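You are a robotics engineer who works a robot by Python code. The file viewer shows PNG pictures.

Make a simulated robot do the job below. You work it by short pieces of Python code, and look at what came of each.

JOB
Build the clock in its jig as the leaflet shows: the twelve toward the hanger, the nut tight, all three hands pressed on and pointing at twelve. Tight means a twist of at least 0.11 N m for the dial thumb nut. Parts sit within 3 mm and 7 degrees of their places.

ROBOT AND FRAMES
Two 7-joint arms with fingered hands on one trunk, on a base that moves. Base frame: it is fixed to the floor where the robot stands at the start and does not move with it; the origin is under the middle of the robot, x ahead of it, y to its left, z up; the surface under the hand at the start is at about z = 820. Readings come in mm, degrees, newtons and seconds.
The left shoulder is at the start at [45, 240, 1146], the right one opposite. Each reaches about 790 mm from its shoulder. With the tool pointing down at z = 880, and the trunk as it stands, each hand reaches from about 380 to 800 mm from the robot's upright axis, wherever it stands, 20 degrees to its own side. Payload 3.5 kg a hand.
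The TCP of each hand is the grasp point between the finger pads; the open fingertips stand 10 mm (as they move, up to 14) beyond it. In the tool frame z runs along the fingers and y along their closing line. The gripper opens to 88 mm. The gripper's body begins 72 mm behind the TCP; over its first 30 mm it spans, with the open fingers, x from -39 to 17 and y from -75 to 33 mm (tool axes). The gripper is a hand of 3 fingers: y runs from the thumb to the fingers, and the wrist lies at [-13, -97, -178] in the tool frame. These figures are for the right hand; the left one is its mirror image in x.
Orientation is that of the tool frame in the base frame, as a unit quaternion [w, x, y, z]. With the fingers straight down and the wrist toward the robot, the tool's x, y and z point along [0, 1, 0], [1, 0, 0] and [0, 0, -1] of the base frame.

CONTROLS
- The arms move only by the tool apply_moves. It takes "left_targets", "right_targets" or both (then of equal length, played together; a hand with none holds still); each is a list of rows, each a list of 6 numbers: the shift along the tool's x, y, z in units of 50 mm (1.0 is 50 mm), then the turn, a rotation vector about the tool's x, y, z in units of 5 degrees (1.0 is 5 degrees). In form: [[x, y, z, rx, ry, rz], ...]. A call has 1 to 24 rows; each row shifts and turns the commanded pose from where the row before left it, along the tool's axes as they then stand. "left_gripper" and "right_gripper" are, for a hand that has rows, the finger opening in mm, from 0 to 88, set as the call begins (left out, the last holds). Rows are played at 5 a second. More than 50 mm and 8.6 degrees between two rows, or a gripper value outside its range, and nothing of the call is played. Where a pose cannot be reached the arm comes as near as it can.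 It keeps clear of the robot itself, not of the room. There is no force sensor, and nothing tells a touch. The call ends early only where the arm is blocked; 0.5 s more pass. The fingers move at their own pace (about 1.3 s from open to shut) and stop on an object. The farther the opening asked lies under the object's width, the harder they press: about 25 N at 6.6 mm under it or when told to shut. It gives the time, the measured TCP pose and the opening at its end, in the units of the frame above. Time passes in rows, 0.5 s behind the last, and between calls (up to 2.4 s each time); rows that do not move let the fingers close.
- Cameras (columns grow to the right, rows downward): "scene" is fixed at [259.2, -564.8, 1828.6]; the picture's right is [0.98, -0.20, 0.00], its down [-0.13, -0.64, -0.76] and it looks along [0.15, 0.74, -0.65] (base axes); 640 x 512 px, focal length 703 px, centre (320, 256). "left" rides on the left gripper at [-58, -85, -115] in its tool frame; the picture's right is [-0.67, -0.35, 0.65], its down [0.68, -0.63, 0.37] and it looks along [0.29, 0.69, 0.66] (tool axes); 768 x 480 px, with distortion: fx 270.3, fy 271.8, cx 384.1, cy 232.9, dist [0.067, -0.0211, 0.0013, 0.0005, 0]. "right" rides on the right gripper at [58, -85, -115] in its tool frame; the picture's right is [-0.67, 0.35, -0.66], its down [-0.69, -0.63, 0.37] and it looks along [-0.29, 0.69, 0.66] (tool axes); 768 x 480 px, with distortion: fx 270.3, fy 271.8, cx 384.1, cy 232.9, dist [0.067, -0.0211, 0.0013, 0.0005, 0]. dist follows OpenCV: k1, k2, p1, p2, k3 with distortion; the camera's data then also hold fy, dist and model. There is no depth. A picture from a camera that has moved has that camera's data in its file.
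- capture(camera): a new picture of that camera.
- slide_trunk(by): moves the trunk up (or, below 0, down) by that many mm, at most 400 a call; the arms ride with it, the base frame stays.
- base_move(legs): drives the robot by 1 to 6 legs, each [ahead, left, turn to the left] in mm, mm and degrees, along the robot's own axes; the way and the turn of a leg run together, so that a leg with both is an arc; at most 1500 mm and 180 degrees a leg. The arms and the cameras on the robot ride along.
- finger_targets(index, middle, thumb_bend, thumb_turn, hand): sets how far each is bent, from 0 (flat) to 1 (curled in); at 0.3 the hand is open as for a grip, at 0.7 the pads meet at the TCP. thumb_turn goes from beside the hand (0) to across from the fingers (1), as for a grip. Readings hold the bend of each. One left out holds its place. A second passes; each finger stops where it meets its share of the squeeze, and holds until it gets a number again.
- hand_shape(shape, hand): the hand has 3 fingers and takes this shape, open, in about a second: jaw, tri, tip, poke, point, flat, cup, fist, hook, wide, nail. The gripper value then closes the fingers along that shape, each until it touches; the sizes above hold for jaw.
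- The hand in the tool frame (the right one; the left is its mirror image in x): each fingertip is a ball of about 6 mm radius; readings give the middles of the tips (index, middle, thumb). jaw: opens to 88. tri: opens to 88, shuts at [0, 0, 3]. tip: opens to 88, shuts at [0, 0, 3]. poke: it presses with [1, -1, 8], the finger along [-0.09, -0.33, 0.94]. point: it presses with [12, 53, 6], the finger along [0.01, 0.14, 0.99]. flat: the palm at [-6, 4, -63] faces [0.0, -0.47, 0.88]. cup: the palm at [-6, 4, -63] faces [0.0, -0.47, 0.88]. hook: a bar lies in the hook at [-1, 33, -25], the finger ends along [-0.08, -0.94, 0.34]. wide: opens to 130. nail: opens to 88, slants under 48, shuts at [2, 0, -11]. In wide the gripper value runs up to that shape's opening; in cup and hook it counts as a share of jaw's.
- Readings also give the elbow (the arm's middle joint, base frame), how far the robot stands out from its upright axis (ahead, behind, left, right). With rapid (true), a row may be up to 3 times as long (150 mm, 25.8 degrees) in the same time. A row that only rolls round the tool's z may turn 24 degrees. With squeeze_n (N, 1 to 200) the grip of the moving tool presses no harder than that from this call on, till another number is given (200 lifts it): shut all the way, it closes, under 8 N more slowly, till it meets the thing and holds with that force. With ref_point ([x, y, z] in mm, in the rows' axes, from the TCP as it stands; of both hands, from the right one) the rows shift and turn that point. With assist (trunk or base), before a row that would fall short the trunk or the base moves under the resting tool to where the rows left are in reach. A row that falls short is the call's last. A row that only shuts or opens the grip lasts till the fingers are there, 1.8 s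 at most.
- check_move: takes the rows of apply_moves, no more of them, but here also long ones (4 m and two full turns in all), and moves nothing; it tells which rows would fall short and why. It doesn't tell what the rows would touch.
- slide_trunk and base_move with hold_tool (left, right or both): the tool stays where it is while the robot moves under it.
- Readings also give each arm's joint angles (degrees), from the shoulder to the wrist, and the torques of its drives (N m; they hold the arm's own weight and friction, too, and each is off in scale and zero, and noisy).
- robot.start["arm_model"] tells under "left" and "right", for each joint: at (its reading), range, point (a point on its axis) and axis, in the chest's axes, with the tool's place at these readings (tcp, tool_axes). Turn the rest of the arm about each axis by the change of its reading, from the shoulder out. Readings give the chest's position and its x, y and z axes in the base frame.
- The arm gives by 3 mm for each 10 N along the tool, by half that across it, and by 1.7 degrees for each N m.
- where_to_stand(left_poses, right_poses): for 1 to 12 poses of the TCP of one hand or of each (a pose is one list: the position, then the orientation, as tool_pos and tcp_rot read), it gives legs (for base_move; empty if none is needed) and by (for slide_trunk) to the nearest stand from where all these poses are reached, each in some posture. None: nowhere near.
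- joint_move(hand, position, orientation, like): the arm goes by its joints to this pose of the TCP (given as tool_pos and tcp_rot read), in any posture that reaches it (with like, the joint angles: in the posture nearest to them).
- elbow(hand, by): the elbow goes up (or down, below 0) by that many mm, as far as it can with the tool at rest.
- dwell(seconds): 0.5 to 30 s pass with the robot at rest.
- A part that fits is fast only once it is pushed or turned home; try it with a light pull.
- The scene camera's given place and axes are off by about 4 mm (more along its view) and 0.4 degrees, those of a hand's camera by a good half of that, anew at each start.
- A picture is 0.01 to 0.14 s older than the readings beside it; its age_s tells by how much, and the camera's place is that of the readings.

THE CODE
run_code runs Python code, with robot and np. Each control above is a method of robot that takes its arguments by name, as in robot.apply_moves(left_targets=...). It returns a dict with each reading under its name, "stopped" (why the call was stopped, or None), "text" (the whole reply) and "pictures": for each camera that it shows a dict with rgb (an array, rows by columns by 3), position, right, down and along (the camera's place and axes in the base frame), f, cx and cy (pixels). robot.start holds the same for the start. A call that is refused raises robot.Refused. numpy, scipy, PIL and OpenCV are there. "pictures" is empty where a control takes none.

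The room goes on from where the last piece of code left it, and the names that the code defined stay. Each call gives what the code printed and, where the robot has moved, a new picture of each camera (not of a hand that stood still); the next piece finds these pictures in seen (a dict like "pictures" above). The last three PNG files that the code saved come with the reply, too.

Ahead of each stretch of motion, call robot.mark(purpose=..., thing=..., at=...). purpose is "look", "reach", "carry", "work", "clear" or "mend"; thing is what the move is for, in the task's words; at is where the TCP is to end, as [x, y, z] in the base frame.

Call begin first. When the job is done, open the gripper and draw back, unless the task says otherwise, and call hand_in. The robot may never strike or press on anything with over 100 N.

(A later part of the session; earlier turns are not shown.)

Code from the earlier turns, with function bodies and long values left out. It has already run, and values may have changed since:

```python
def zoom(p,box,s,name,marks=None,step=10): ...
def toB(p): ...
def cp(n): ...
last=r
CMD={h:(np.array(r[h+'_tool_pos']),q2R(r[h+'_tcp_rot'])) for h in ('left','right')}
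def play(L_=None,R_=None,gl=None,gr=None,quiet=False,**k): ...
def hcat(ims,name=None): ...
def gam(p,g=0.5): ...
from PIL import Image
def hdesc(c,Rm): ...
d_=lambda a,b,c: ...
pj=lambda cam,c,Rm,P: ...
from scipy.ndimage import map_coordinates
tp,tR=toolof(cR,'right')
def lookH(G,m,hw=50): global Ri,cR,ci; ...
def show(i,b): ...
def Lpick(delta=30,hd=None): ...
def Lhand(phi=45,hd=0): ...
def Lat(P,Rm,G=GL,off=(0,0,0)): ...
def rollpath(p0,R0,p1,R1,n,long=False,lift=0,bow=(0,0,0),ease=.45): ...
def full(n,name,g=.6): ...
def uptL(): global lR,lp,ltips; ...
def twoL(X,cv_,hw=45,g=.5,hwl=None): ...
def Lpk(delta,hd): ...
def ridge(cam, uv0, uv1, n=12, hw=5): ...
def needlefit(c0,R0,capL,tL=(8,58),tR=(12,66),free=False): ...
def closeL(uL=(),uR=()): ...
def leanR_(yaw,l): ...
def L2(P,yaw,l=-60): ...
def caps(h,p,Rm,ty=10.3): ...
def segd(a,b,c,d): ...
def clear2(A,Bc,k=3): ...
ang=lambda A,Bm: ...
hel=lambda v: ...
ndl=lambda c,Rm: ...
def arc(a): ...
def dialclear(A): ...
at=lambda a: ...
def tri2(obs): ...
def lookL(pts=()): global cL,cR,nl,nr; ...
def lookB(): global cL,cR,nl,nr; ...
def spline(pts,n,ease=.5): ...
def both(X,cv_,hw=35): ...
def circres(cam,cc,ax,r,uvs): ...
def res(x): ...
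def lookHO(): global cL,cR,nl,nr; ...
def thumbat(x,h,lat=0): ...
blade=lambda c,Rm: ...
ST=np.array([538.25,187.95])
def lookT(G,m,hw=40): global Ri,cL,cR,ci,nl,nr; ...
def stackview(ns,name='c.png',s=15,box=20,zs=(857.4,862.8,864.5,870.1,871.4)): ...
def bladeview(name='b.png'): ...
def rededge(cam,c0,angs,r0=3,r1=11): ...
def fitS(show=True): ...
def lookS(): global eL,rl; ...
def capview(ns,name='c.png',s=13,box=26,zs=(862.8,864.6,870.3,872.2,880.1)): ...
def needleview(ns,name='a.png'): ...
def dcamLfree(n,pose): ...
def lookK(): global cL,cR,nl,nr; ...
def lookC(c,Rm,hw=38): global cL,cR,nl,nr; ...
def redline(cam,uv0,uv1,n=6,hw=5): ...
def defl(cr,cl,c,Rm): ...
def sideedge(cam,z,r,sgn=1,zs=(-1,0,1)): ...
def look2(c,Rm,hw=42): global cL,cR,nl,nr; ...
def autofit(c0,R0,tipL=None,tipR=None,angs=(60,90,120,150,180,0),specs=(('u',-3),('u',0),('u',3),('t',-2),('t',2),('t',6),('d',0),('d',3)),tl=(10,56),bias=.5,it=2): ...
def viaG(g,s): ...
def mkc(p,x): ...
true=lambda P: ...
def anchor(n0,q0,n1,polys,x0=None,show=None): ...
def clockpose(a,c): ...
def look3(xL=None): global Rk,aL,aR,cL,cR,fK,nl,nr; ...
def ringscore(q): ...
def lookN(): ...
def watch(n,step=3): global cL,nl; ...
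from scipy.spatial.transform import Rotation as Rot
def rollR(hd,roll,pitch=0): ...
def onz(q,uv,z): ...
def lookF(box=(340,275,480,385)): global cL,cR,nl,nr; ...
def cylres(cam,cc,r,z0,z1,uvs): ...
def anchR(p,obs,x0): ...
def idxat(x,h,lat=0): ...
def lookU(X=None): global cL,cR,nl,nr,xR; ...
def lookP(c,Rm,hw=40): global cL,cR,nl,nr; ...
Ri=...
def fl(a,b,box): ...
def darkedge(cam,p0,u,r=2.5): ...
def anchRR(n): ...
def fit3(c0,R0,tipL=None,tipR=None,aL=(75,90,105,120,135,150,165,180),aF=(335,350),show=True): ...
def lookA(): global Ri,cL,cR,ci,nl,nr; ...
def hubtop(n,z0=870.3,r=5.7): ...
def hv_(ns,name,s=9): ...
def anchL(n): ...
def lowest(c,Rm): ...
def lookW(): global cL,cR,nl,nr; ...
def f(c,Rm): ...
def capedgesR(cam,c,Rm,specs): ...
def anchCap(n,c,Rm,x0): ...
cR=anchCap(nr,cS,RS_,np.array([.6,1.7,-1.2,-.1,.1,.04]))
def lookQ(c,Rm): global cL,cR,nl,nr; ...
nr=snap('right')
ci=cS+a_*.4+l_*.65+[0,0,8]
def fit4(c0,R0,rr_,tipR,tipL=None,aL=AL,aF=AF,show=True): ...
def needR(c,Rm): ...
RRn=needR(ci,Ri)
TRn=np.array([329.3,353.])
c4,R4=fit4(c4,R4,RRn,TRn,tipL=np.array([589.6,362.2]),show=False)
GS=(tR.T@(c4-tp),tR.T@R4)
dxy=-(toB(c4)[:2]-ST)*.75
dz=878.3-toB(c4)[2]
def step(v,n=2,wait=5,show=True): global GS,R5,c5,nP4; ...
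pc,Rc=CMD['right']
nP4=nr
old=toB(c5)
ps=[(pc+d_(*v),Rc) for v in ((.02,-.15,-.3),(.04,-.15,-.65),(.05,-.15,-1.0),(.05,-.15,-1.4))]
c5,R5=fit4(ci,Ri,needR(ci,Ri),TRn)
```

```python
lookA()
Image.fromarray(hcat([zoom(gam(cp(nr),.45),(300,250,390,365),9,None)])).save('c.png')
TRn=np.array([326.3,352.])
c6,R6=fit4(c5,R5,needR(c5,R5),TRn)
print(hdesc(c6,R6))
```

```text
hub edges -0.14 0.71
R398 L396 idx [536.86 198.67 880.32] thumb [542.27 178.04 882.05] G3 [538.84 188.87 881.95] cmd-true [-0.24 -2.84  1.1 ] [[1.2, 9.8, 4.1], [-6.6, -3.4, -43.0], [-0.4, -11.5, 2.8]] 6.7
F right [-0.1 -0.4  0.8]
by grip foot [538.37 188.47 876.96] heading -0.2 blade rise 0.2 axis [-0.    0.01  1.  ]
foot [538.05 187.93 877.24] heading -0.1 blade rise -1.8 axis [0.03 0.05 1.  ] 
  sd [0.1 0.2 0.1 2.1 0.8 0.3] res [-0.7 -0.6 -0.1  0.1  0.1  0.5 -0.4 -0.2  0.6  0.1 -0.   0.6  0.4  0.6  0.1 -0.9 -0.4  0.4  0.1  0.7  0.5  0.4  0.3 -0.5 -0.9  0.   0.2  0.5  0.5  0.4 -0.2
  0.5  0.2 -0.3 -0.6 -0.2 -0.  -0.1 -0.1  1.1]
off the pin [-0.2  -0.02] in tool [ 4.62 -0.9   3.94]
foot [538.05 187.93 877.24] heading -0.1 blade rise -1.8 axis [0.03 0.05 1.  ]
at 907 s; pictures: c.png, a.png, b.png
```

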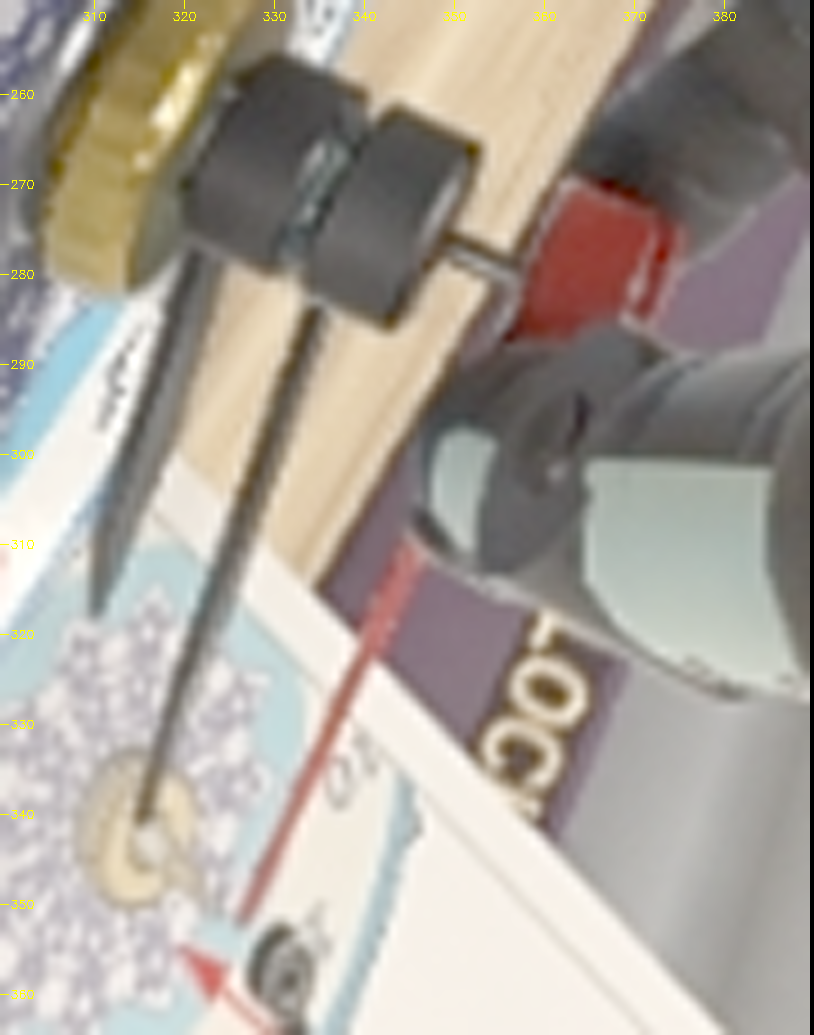

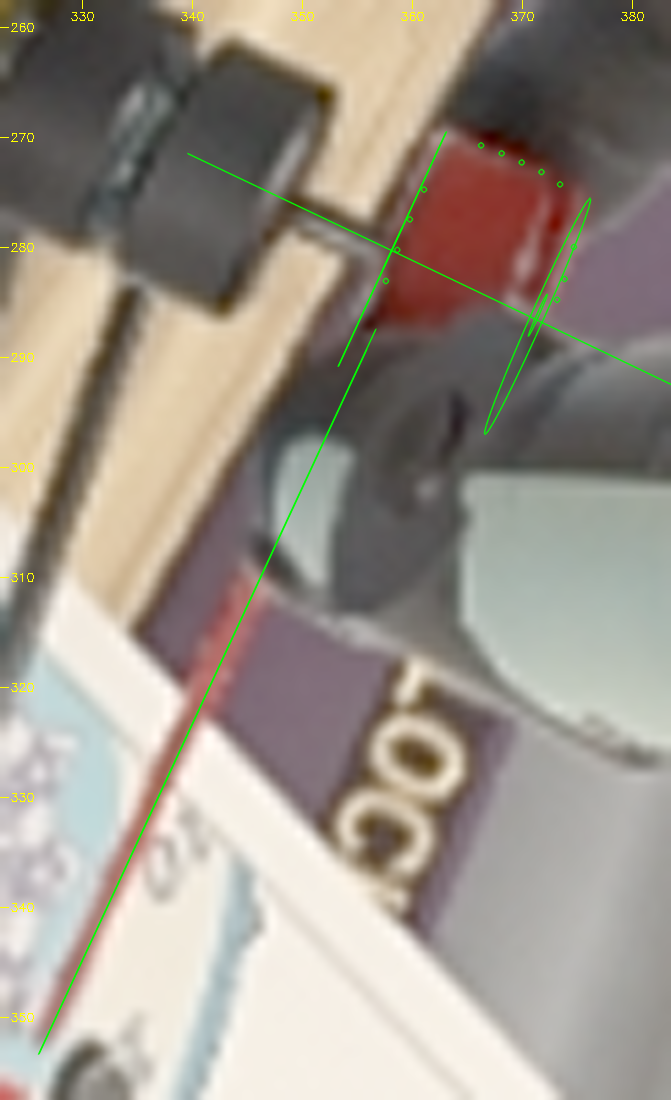

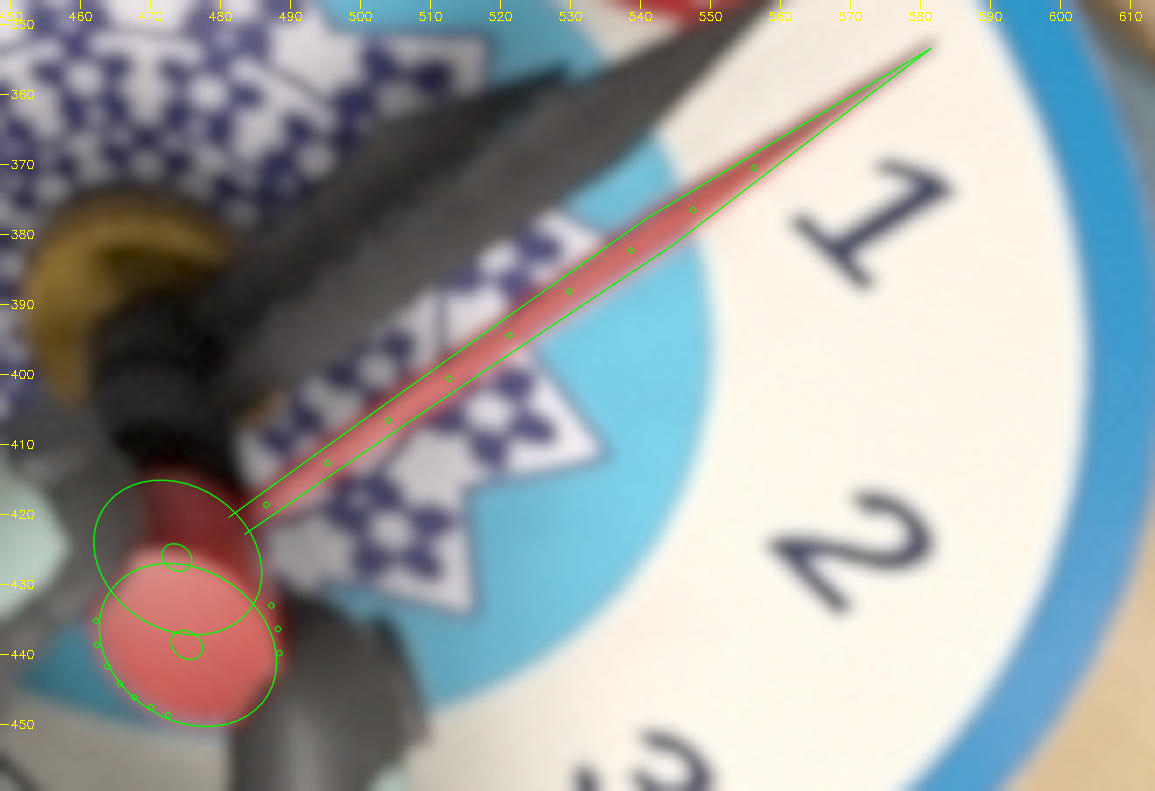

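```python
robot.mark(purpose='work',thing='second hand',at=(CMD['right'][0]+np.array([0,0,-5])).tolist())
TRn=np.array([325.,351.3])
step((0,-.25,-1.0))
```

```text
908.0 [78.1, 37.6, -92.1, 111.3, 0.7, -41.5, 31.3] 6.7
hub edges -0.22 0.75
R399 L397 idx [536.94 197.76 879.43] thumb [542.32 177.12 881.17] G3 [538.9  187.96 881.07] cmd-true [-0.3  -2.18  0.98] [[1.2, 9.8, 4.1], [-6.6, -3.4, -43.0], [-0.4, -11.5, 2.8]] 6.7
F right [-1.  -0.5  1. ]
by grip foot [538.43 187.56 876.07] heading -0.3 blade rise 0.2 axis [-0.    0.01  1.  ]
foot [538.18 187.49 876.44] heading -0.1 blade rise -1.5 axis [0.03 0.02 1.  ] 
  sd [0.1 0.2 0.2 2.3 1.1 0.3] res [-0.6 -0.3  0.1  0.3  0.  -0.  -1.2 -0.8  0.6  0.5  0.3  0.3 -0.3  0.6 -0.1 -0.6 -0.3  0.3  0.2  1.4  1.1  0.7  0.3 -0.3 -4.  -1.5  0.6  0.4  0.5  0.4 -0.1
 -0.   0.1  0.3 -0.6  0.  -0.2 -0.4  2.9  1.6]
off the pin [-0.07 -0.46] in tool [ 4.46 -0.47  4.08]
moved [ 0.07 -0.43 -0.8 ]
at 908 s; pictures: scene, c.png, a.png, b.png
```

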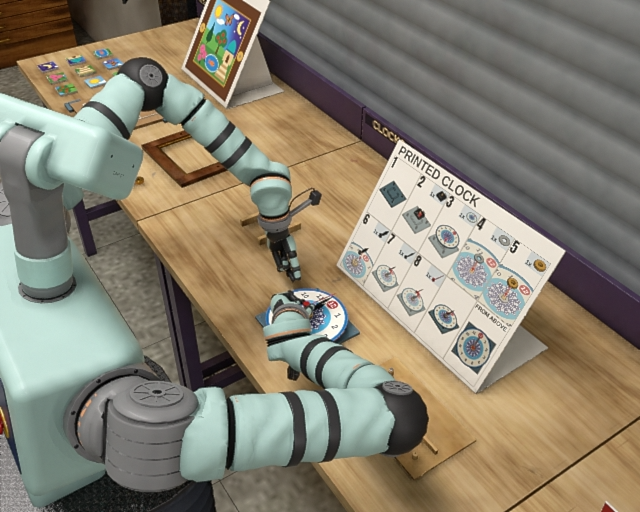

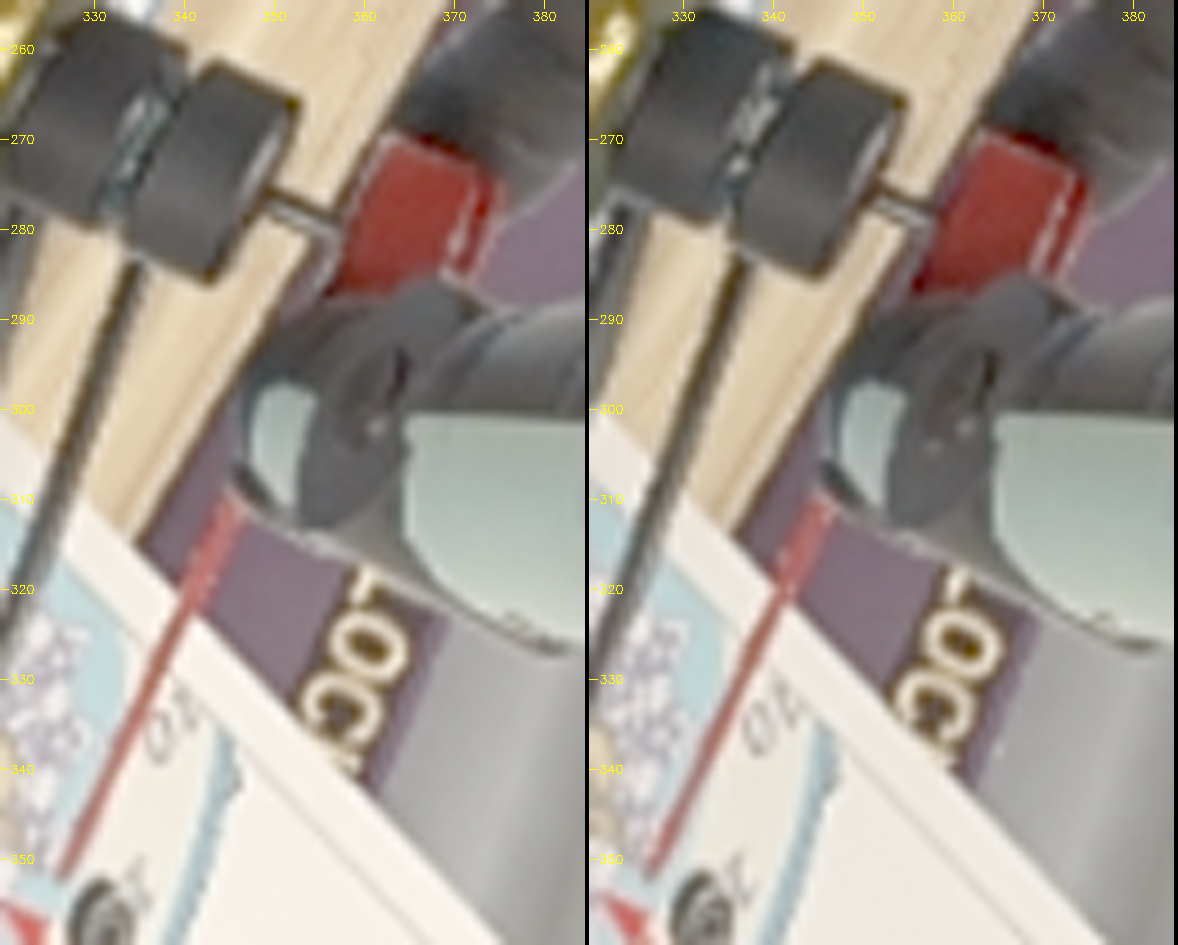

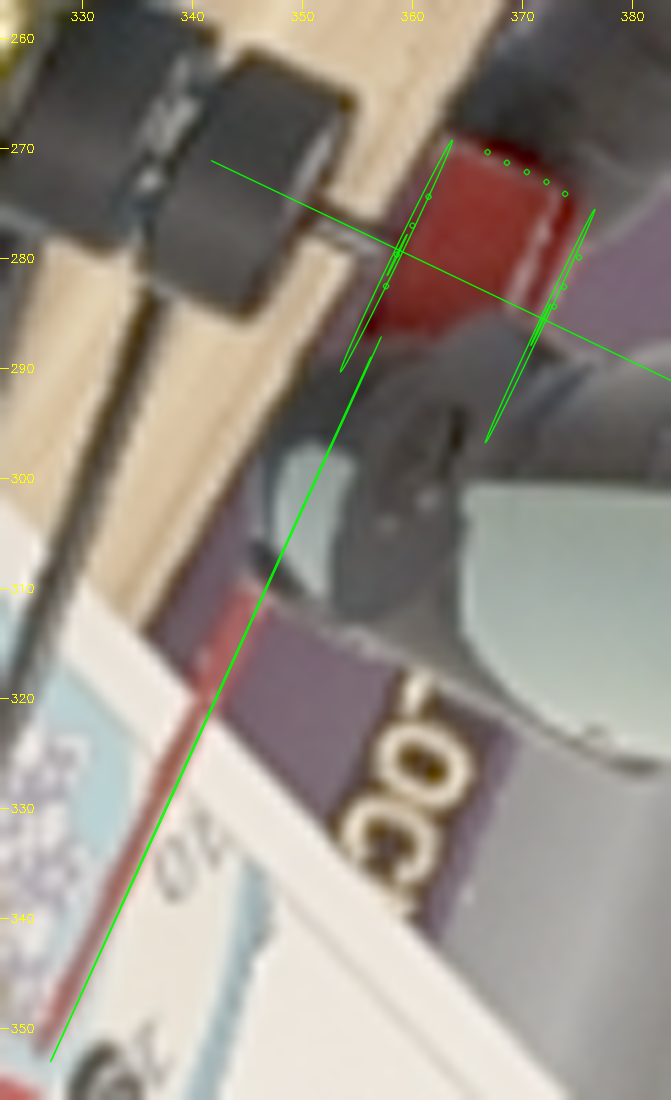

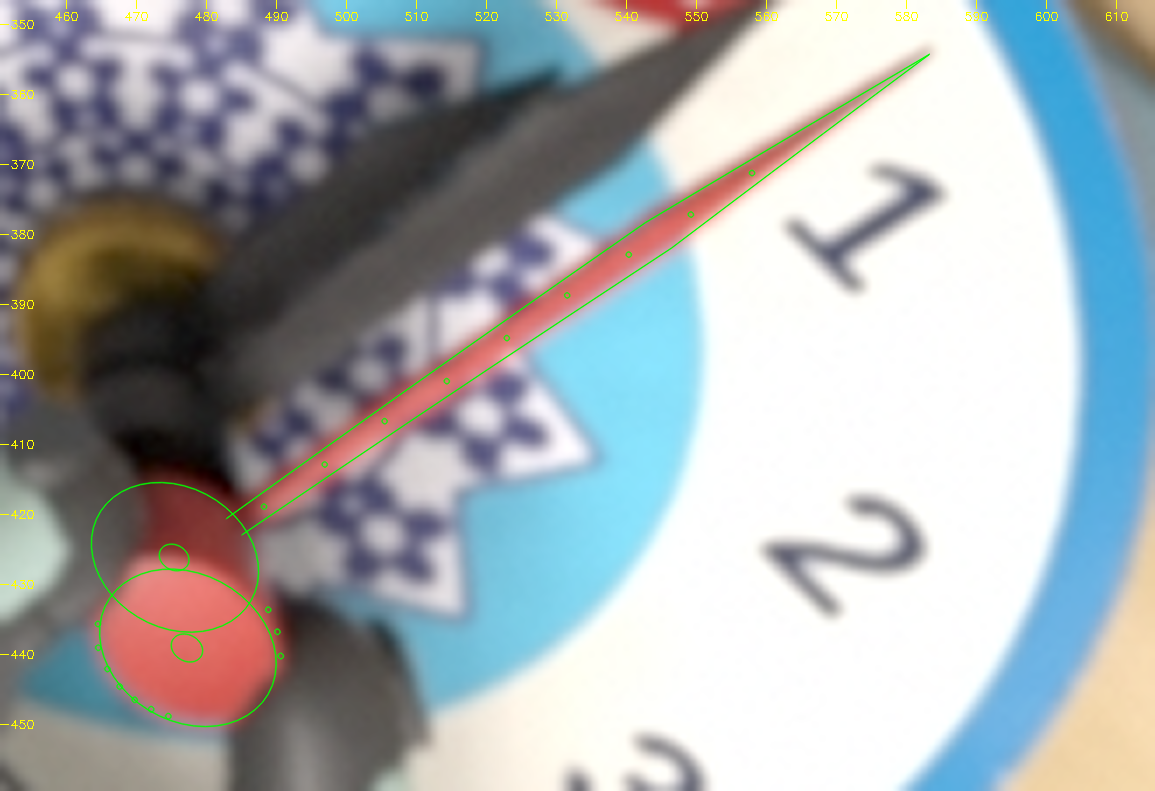

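```python
TRn=np.array([326.3,352.])
GS=(tR.T@(c5-tp),tR.T@R5)
step((0,.3,-1.6))
```

```text
909.5 [77.9, 37.3, -92.1, 111.0, 0.5, -41.5, 31.2] 6.7
hub edges -0.01 0.90
R400 L398 idx [536.54 198.15 877.41] thumb [541.93 177.52 879.15] G3 [538.51 188.35 879.05] cmd-true [ 0.1  -2.27  1.4 ] [[1.2, 9.8, 4.1], [-6.6, -3.4, -43.0], [-0.4, -11.5, 2.8]] 6.7
F right [-1.2 -1.2  1.2]
by grip foot [537.78 187.88 874.42] heading -0.0 blade rise -1.5 axis [0.03 0.02 1.  ]
foot [537.98 187.71 874.49] heading -0.7 blade rise -0.4 axis [0.01 0.03 1.  ] 
  sd [0.1 0.2 0.1 2.1 1.  0.3] res [ 0.1 -0.  -0.  -0.3 -0.1 -0.7 -0.7 -1.2  0.5  0.4  0.1 -0.  -0.1  0.8 -0.1 -0.9 -0.2  0.4  0.3  0.1  0.2  0.5 -0.1 -0.6 -0.5 -0.1  0.5  0.5  0.3  0.4  0.3
 -0.   0.2 -0.4 -0.6 -0.  -0.1  0.1  2.7  3.6]
off the pin [-0.27 -0.24] in tool [ 4.33 -0.69  4.17]
moved [-0.2   0.22 -1.95]
at 910 s; pictures: scene, c.png, a.png, b.png
```

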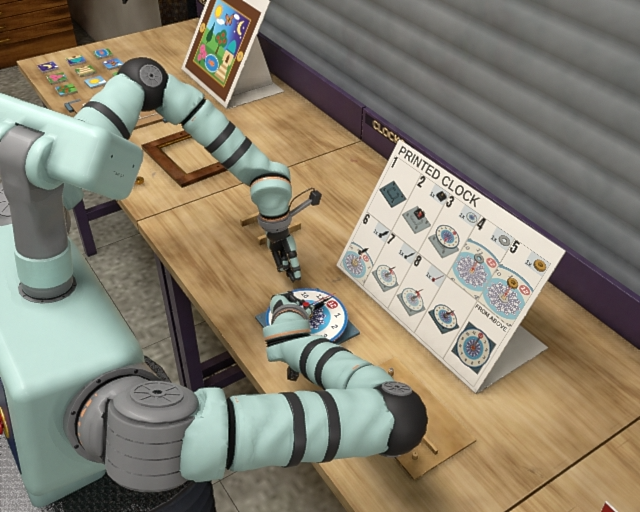

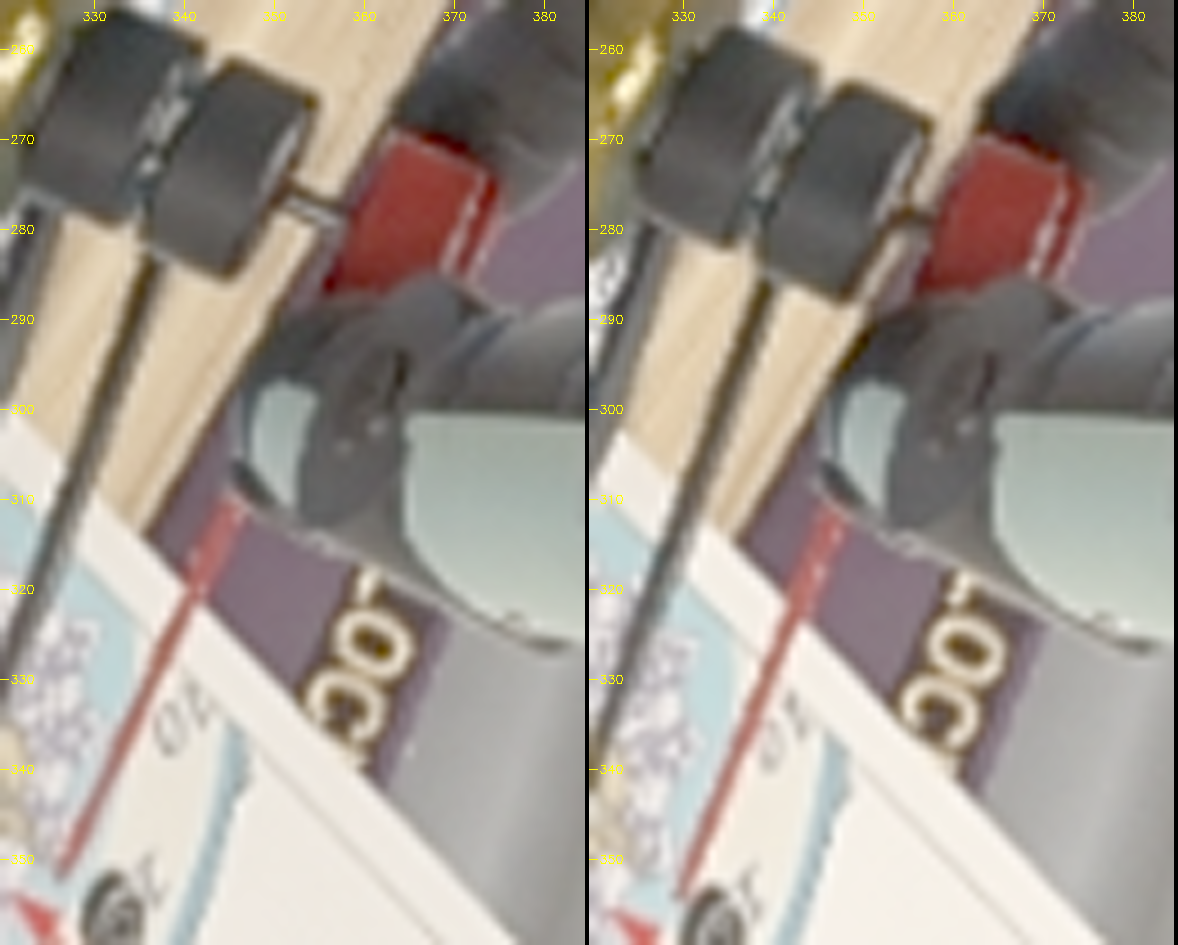

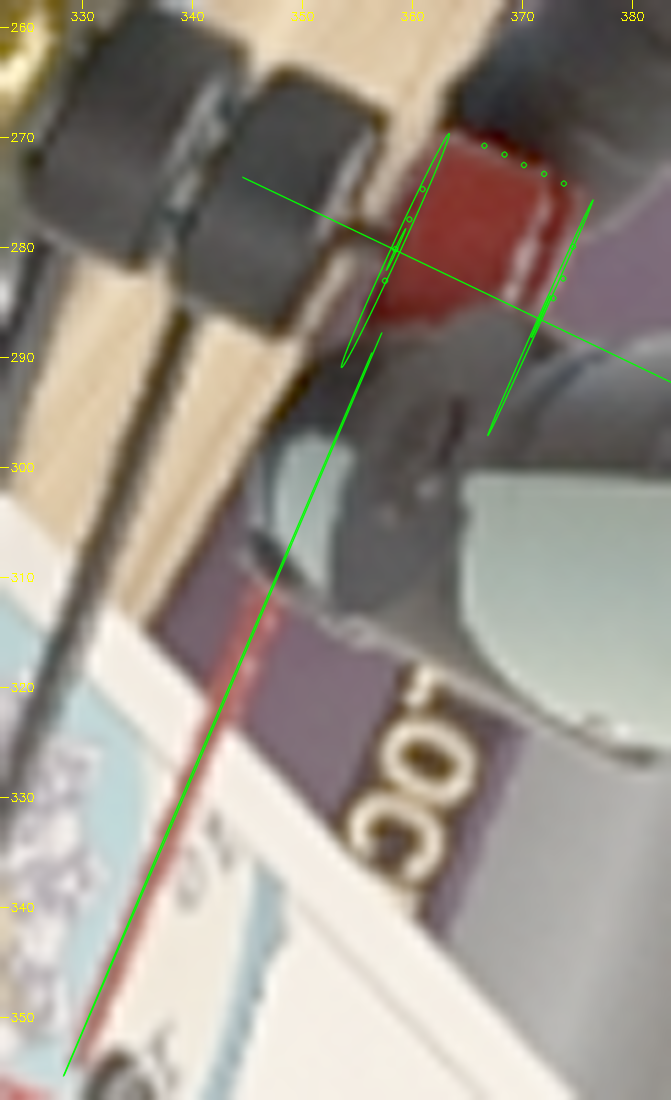

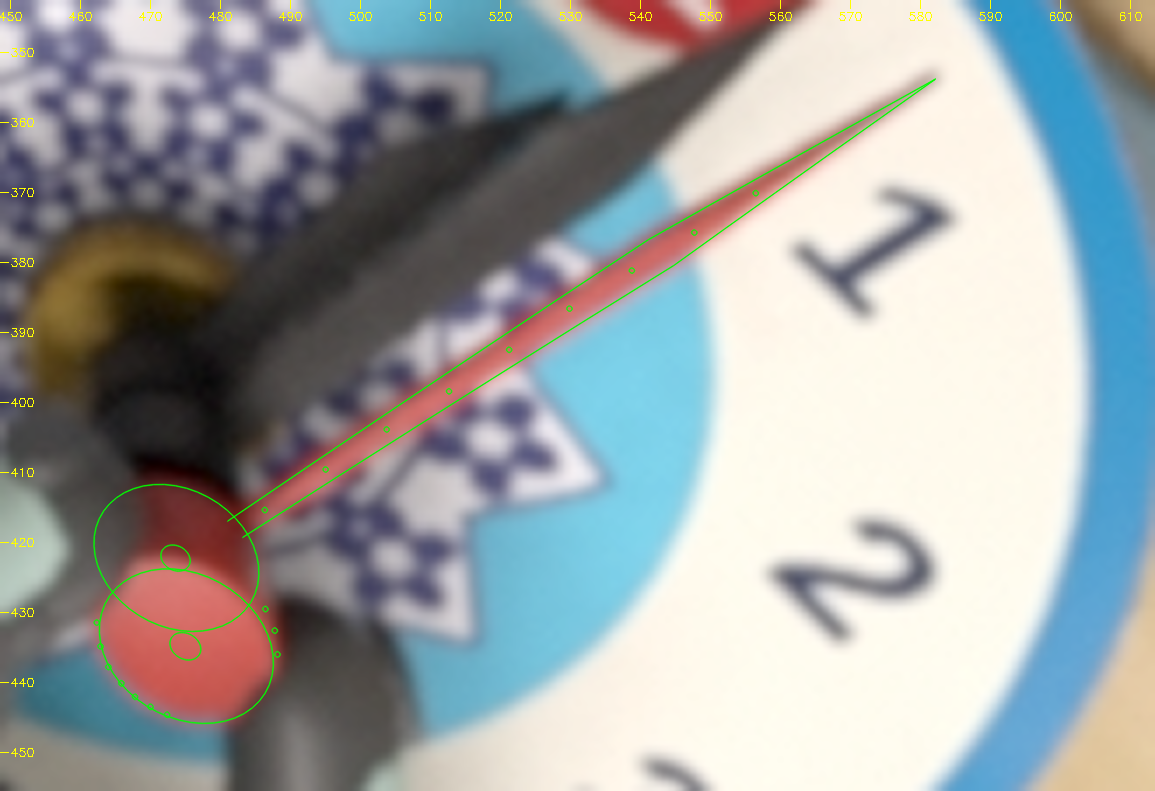

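```python
TRn=np.array([329.7,354.3])
c5,R5=fit4(c5,R5,needR(c5,R5),TRn,show=False)
GS=(tR.T@(c5-tp),tR.T@R5)
step((.3,.15,-1.7))
```

```text
foot [538.   187.63 874.45] heading -0.2 blade rise 0.2 axis [-0.    0.04  1.  ] 
  sd [0.1 0.2 0.1 2.2 1.  0.3] res [ 0.1  0.1  0.1 -0.2 -0.1 -0.7 -0.8 -1.3  0.6  0.5 -0.  -0.2 -0.2  0.7 -0.1 -0.9 -0.2  0.5  0.3  0.8  0.8  1.1  0.3 -0.5 -0.7 -0.6  0.6  0.6  0.3  0.3  0.1
  0.1  0.3 -0.2 -0.7 -0.2 -0.2 -0.1 -0.2  0.5]
off the pin [-0.25 -0.32] in tool [ 4.36 -0.77  4.19]
911.0 [77.7, 37.1, -92.1, 110.6, 0.2, -41.2, 31.2] 6.7
hub edges -0.10 0.91
R401 L399 idx [537.13 198.19 875.92] thumb [542.52 177.55 877.66] G3 [539.1  188.39 877.55] cmd-true [-0.2  -2.16  1.2 ] [[1.2, 9.8, 4.1], [-6.6, -3.4, -43.0], [-0.4, -11.5, 2.8]] 6.7
F right [-1.6 -1.2  1.8]
by grip foot [538.59 187.67 872.95] heading -0.2 blade rise 0.2 axis [-0.    0.04  1.  ]
Traceback (most recent call last):
  File "code752", line 8, in step
    c5,R5=fit4(ci,Ri,needR(ci,Ri),TRn,show=show);print('moved',(toB(c5)-old).round(2))
          ~~~~^^^^^^^^^^^^^^^^^^^^^^^^^^^^^^^^^^
  File "code749", line 11, in fit4
    c,Rm=pfit2(c,Rm,f) if k else quiet(pfit2,c,Rm,f)
                                 ~~~~~^^^^^^^^^^^^^^
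  File "code355", line 3, in quiet
    with contextlib.redirect_stdout(io.StringIO()): return f(*a,**k)
                                                           ~^^^^^^^^
  File "code415", line 4, in pfit2
    s=least_squares(lambda x:np.r_[f(*g(x)),x/np.array(pri)],np.zeros(6),loss='soft_l1',jac='3-point')
ValueError: Residuals are not finite in the initial point.
at 911 s; pictures: scene, c.png
```

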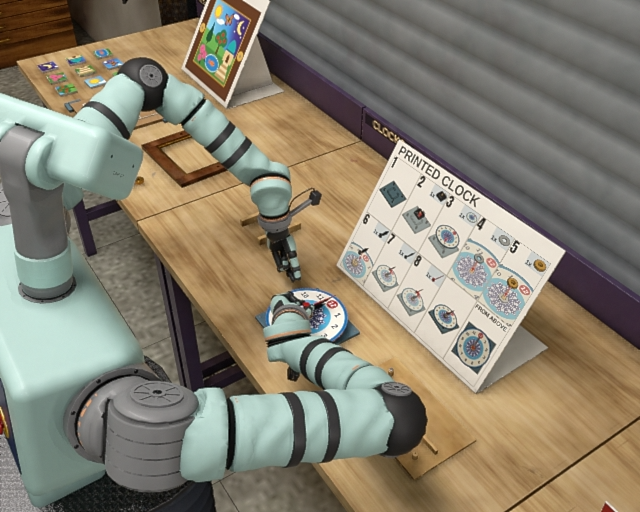

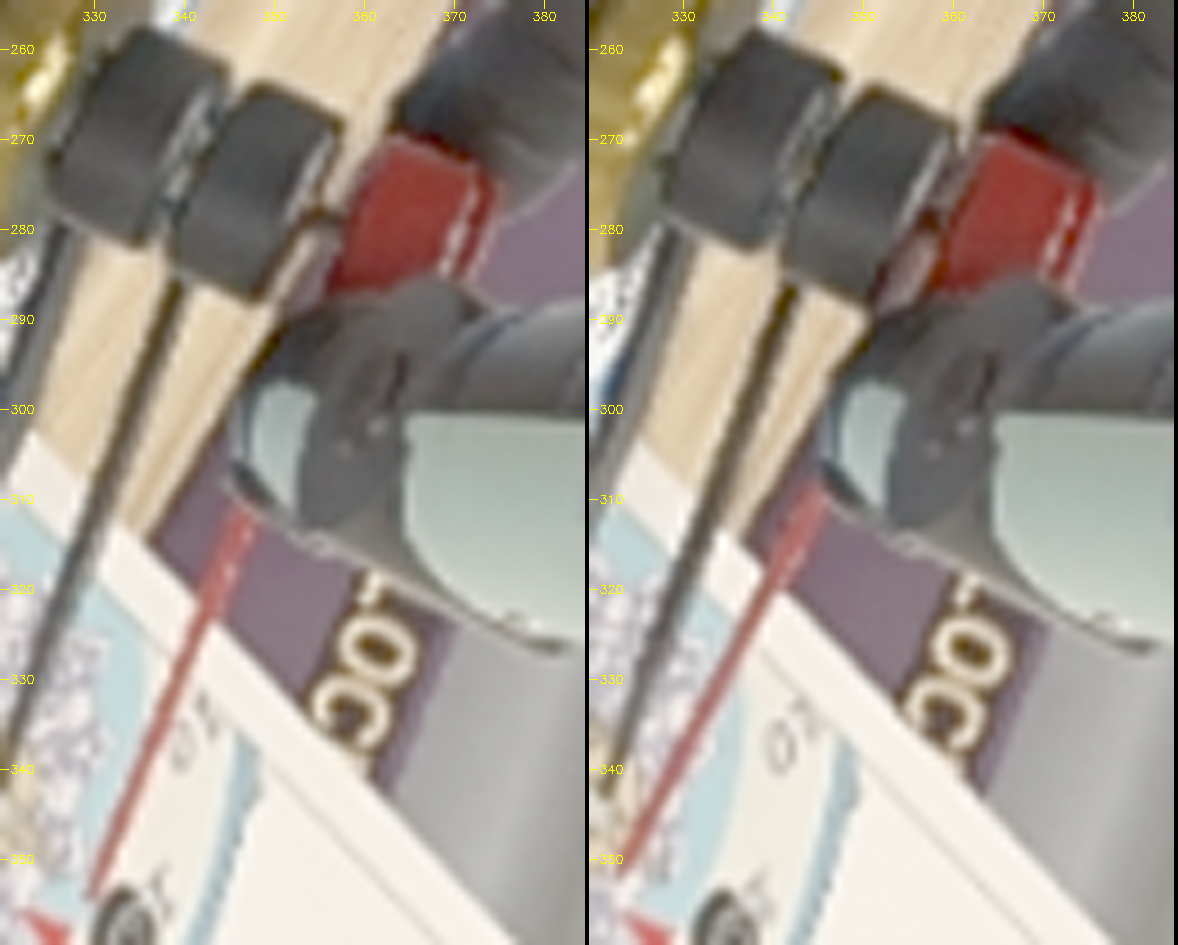

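```python
TRn=np.array([323.0,351.7])
rr_=redline(cR,(343.5,312),(324.5,349),7,hw=2.5);print(rr_)
c5,R5=fit4(ci+np.array([0,0,.7]),ci*0+0 if False else Ri@Rot.from_rotvec(np.radians([0,4,0])).as_matrix(),rr_,TRn)
print(last['right_fingertips'],last['right_gripper_width'])
```

```text
[[343.71 312.11]
 [340.63 318.32]
 [337.46 324.49]
 [334.1  330.55]
 [330.78 336.64]
 [327.46 342.73]
 [324.08 348.78]]
foot [537.92 187.65 873.34] heading -1.3 blade rise -4.3 axis [0.07 0.01 1.  ] 
  sd [0.1 0.2 0.1 2.2 0.8 0.4] res [ 0.  -0.3 -0.4 -0.2 -0.1 -0.5  0.1 -0.4  0.5  0.3 -0.4  0.5  0.8  0.3  0.  -0.  -0.5 -0.1  0.3  0.6 -0.1 -0.4 -0.2 -0.   0.1  0.5  0.3  0.4  0.5  0.4  0.3
  0.7 -0.2 -0.5  0.2 -0.1 -0.2 -0.2 -0.8  0.8]
off the pin [-0.33 -0.3 ] in tool [ 4.34 -0.6   3.43]
[[1.2, 9.8, 4.1], [-6.6, -3.4, -43.0], [-0.4, -11.5, 2.8]] 6.7
at 911 s; pictures: a.png, b.png
```

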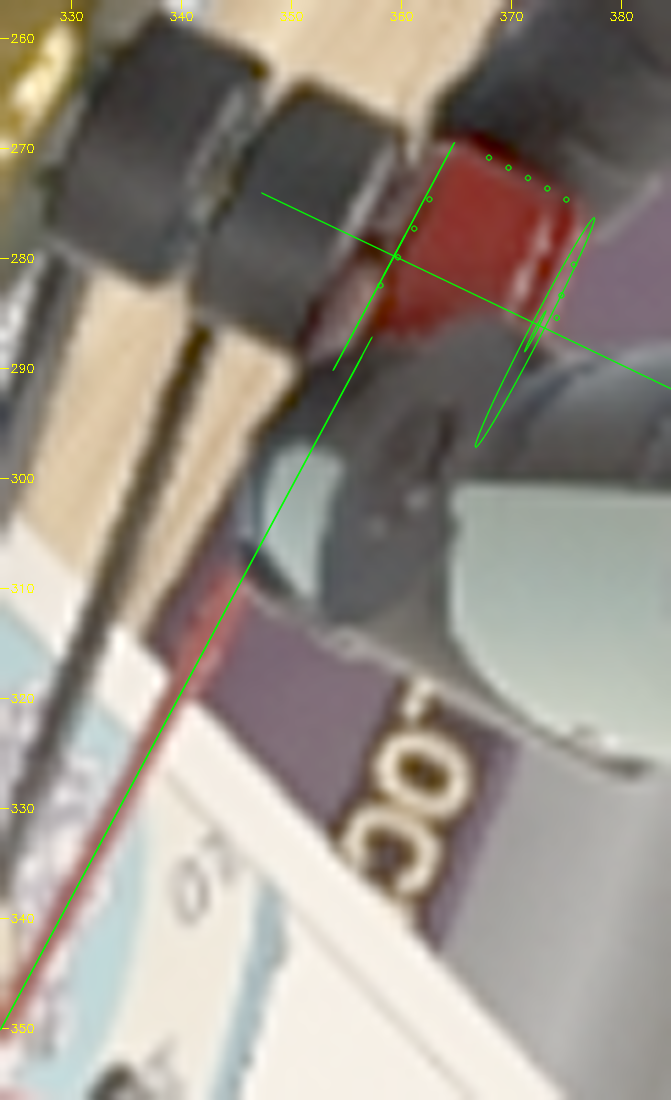

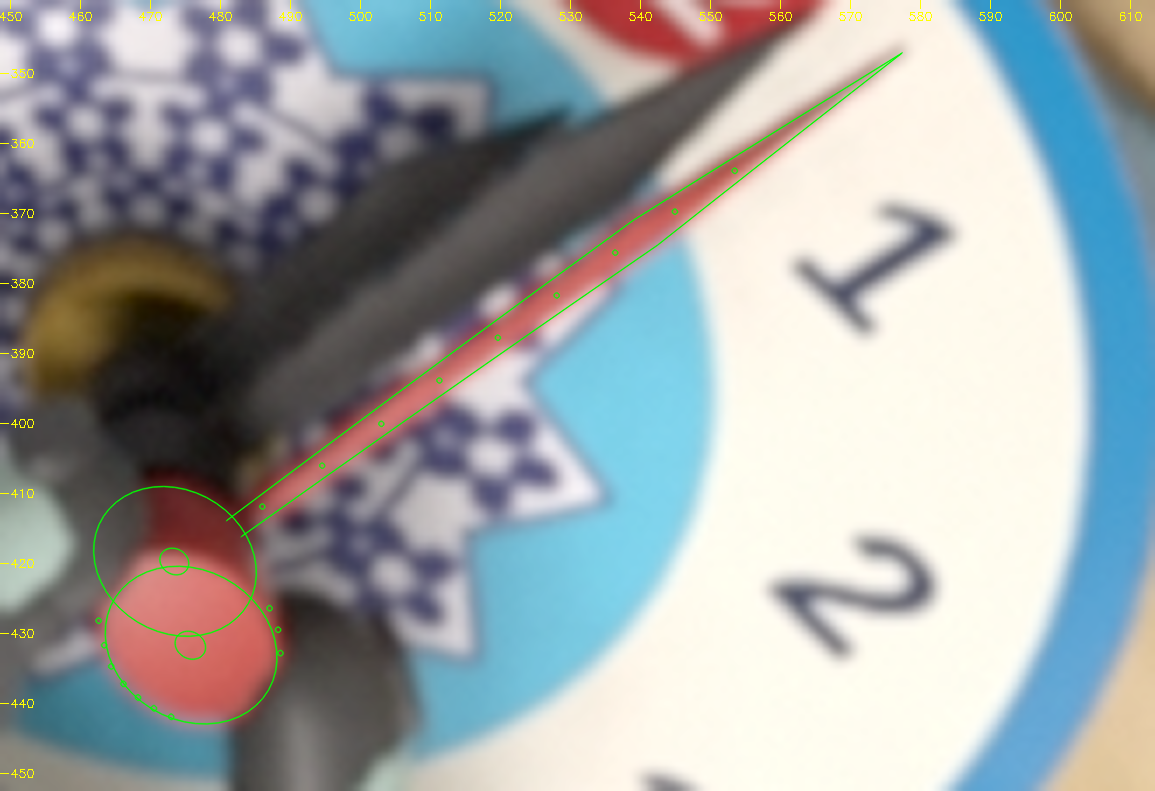

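```python
def needTip(cam,c,Rm):
    # find needle line and tip in the right picture with a wide search
    im=cam['rgb'].astype(float);V=im[...,0]-im[...,1]*.7-im[...,2]*.3
    best=None
    for dip in np.arange(-7,7.1,.5):
        R_=Rm@Rot.from_rotvec(np.radians([0,dip,0])).as_matrix()
        U=np.array([pj(cam,c,R_,[s,0,.94]) for s in np.linspace(30,62,12)])
        v=map_coordinates(V,U[:,::-1].T,order=1).mean()
        if best is None or v>best[0]:best=(v,R_)
    R_=best[1];rr=redline(cam,pj(cam,c,R_,[28,0,.94]),pj(cam,c,R_,[62,0,.94]),7,hw=2.2)
    m=rr.mean(0);t=np.linalg.svd(rr-m)[2][0];t=t*np.sign(t[1]);ss=np.arange(10,40,.1)
    v=map_coordinates(V,(m[:,None]+t[:,None]*ss)[::-1],order=3);v0=np.median(v[:60]);k=np.argmax((v<v0*.35)&(ss>15))
    return R_,rr,m+t*ss[k]
R_,rr,tip=needTip(cR,c5,R5);print(rr,tip)
def step2(v,n=2,wait=5,show=True,**k):
    global c5,R5,GS,nP4,TRn
    pc,Rc=CMD['right'];nP4=nr;old=toB(c5);GS=(tR.T@(c5-tp),tR.T@R5)
    ps=[(pc+d_(*v)*(k_+1)/n,Rc) for k_ in range(n)]
    play(R_=ps+[ps[-1]]*wait,quiet=True,**k);print(last['t'],last['right_joint angles'],last['right_gripper_width'])
    lookA()
    Image.fromarray(hcat([zoom(gam(cp(n_),.45),(315,255,385,360),8,None) for n_ in (nP4,nr)])).save('c.png')
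    R_,rr,TRn=needTip(cR,ci,Ri);print('tip',TRn)
    c5,R5=fit4(ci,R_,rr,TRn,show=show);print('moved',(toB(c5)-old).round(2))
```

```text
[[343.16 313.29]
 [340.29 318.97]
 [337.41 324.64]
 [334.31 330.19]
 [331.17 335.73]
 [328.25 341.37]
 [325.1  346.9 ]] [322.04 352.78]
at 911 s; pictures: none, as the robot has not moved
```

```python
step2((-.55,.15,-.6))
```

```text
912.5 [77.5, 37.1, -92.1, 110.6, 0.1, -41.3, 31.2] 6.7
hub edges -0.07 0.81
R402 L400 idx [536.75 198.12 875.14] thumb [542.11 177.47 876.87] G3 [538.71 188.31 876.77] cmd-true [-0.35 -1.93  1.38] [[1.2, 9.8, 4.1], [-6.6, -3.4, -43.0], [-0.4, -11.5, 2.8]] 6.7
F right [-0.9 -1.1  1.4]
by grip foot [537.53 187.58 872.55] heading -1.4 blade rise -4.3 axis [0.07 0.01 1.  ]
tip [325.32 354.22]
foot [537.95 187.52 872.38] heading -1.0 blade rise -2.2 axis [0.04 0.06 1.  ] 
  sd [0.1 0.2 0.1 1.7 0.6 0.3] res [ 0.3  0.  -0.3 -0.3 -0.8 -0.2  0.  -0.9  0.7  0.7  0.1  0.4  0.4  0.2 -0.2 -0.2 -0.3  0.1 -0.1  0.4  0.2 -0.9 -1.1  0.1  0.9 -0.3  0.6  0.4  0.7  0.6  0.4
  0.2  0.  -0.3  3.8 -0.8 -0.4  0.2  0.2 -0.5]
off the pin [-0.3  -0.43] in tool [ 4.31 -0.77  3.86]
moved [ 0.02 -0.13 -0.96]
at 913 s; pictures: scene, c.png, a.png, b.png
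```

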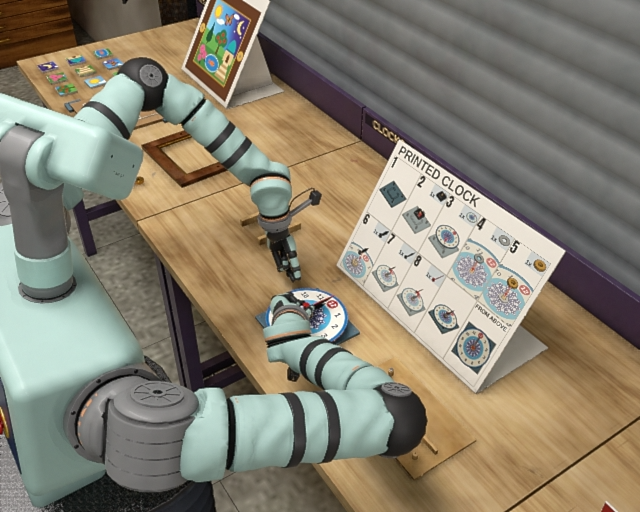

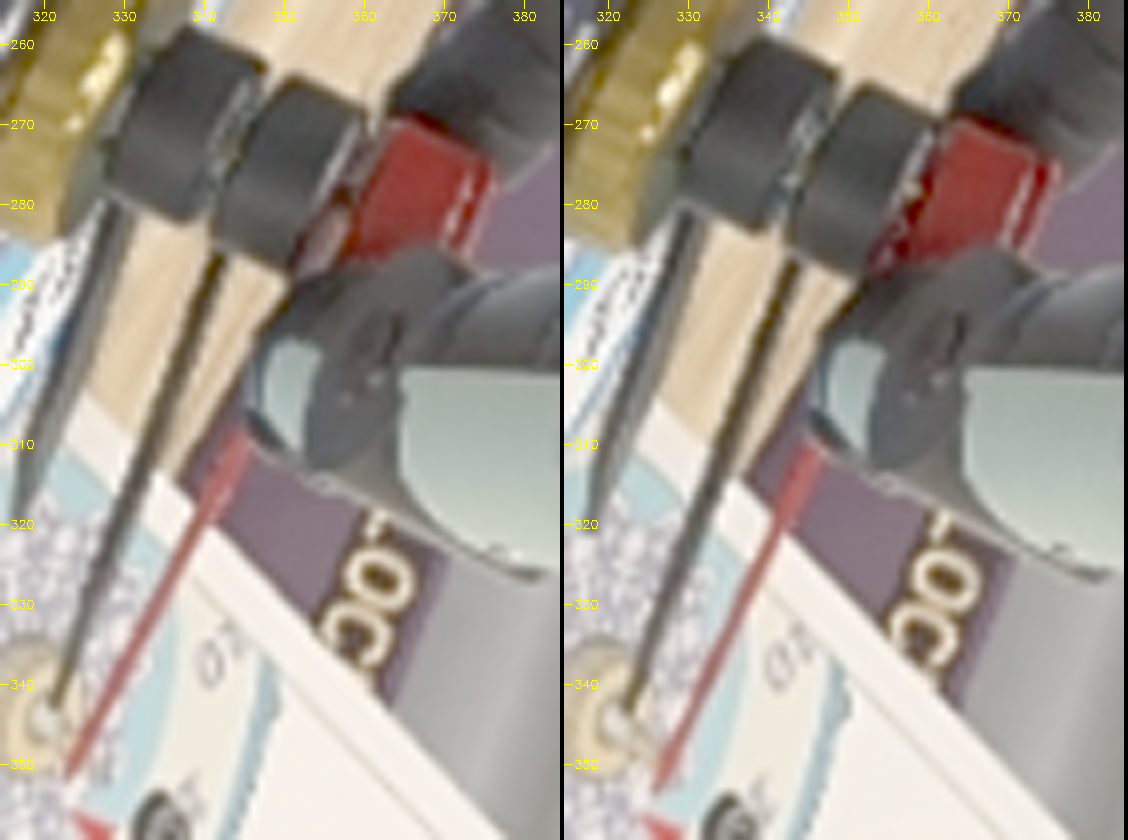

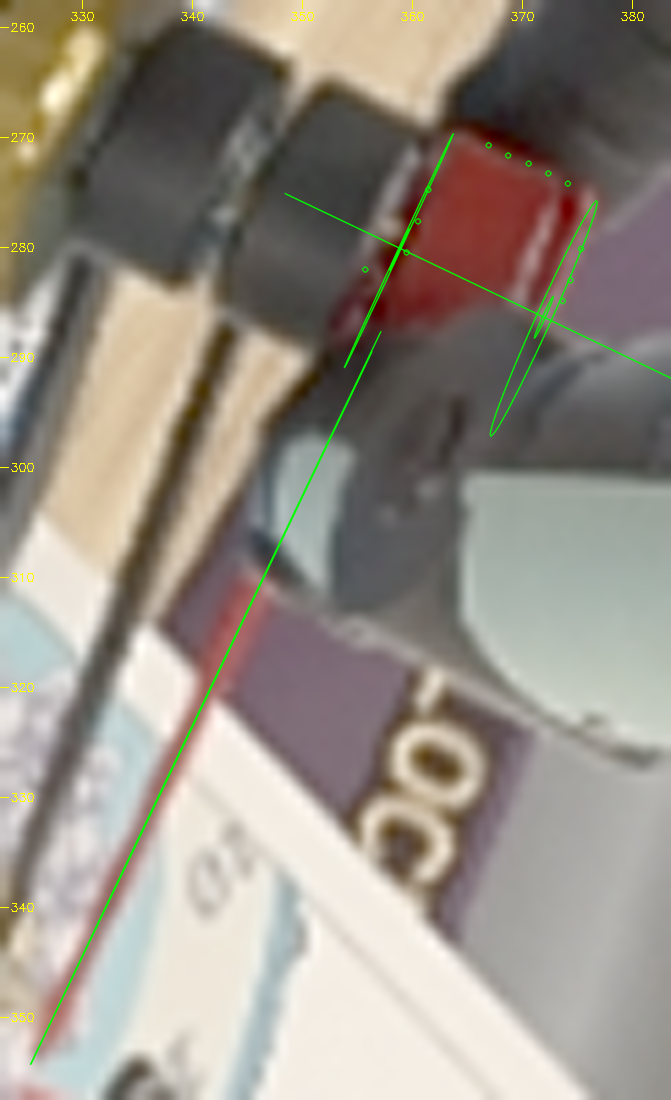

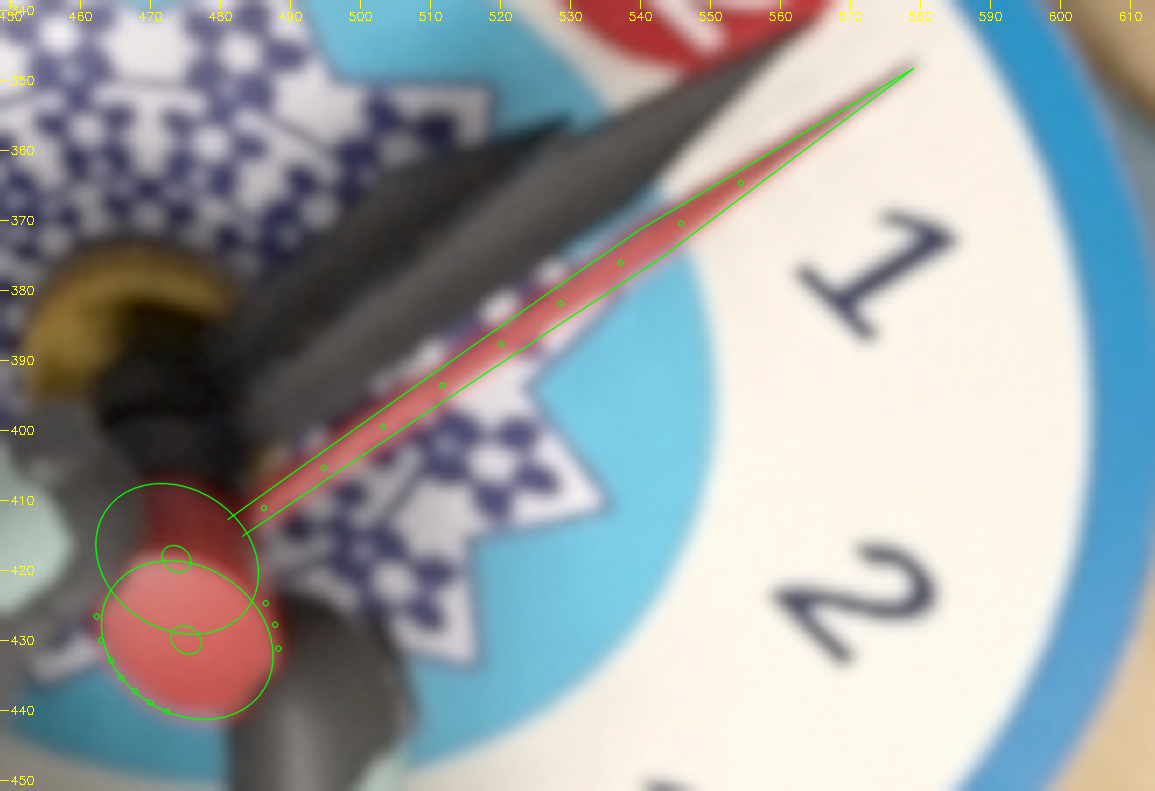

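```python
step2((-.35,-.15,-1.0))
```

```text
914.0 [77.3, 37.2, -92.1, 110.8, -0.1, -41.4, 31.2] 6.7
hub edges -0.12 0.89
R403 L401 idx [536.19 197.77 874.4 ] thumb [541.57 177.13 876.14] G3 [538.16 187.96 876.04] cmd-true [-0.15 -1.74  1.11] [[1.2, 9.8, 4.1], [-6.6, -3.4, -43.0], [-0.4, -11.5, 2.8]] 6.7
F right [-0.6 -1.   2.3]
by grip foot [537.4  187.17 871.64] heading -1.0 blade rise -2.2 axis [0.04 0.06 1.  ]
tip [332.09 357.1 ]
foot [537.92 187.5  871.96] heading -0.7 blade rise 1.4 axis [-0.02  0.    1.  ] 
  sd [0.1 0.2 0.1 1.4 0.6 0.2] res [ 0.3  0.3 -0.2 -0.3 -1.  -0.9  0.  -1.2  0.5  0.5  0.2  0.6  0.2  0.4 -0.5 -0.8 -0.4  0.2  0.2  0.6  0.6  0.7  0.5 -0.4 -0.5 -0.7  0.5  0.4  0.8  0.4  0.4
  0.2 -0.1  0.2  0.4 -0.7 -0.1 -0.5 -0.1 -0.7]
off the pin [-0.33 -0.45] in tool [ 3.75 -0.59  4.22]
moved [-0.03 -0.02 -0.41]
at 914 s; pictures: scene, c.png, a.png, b.png
```

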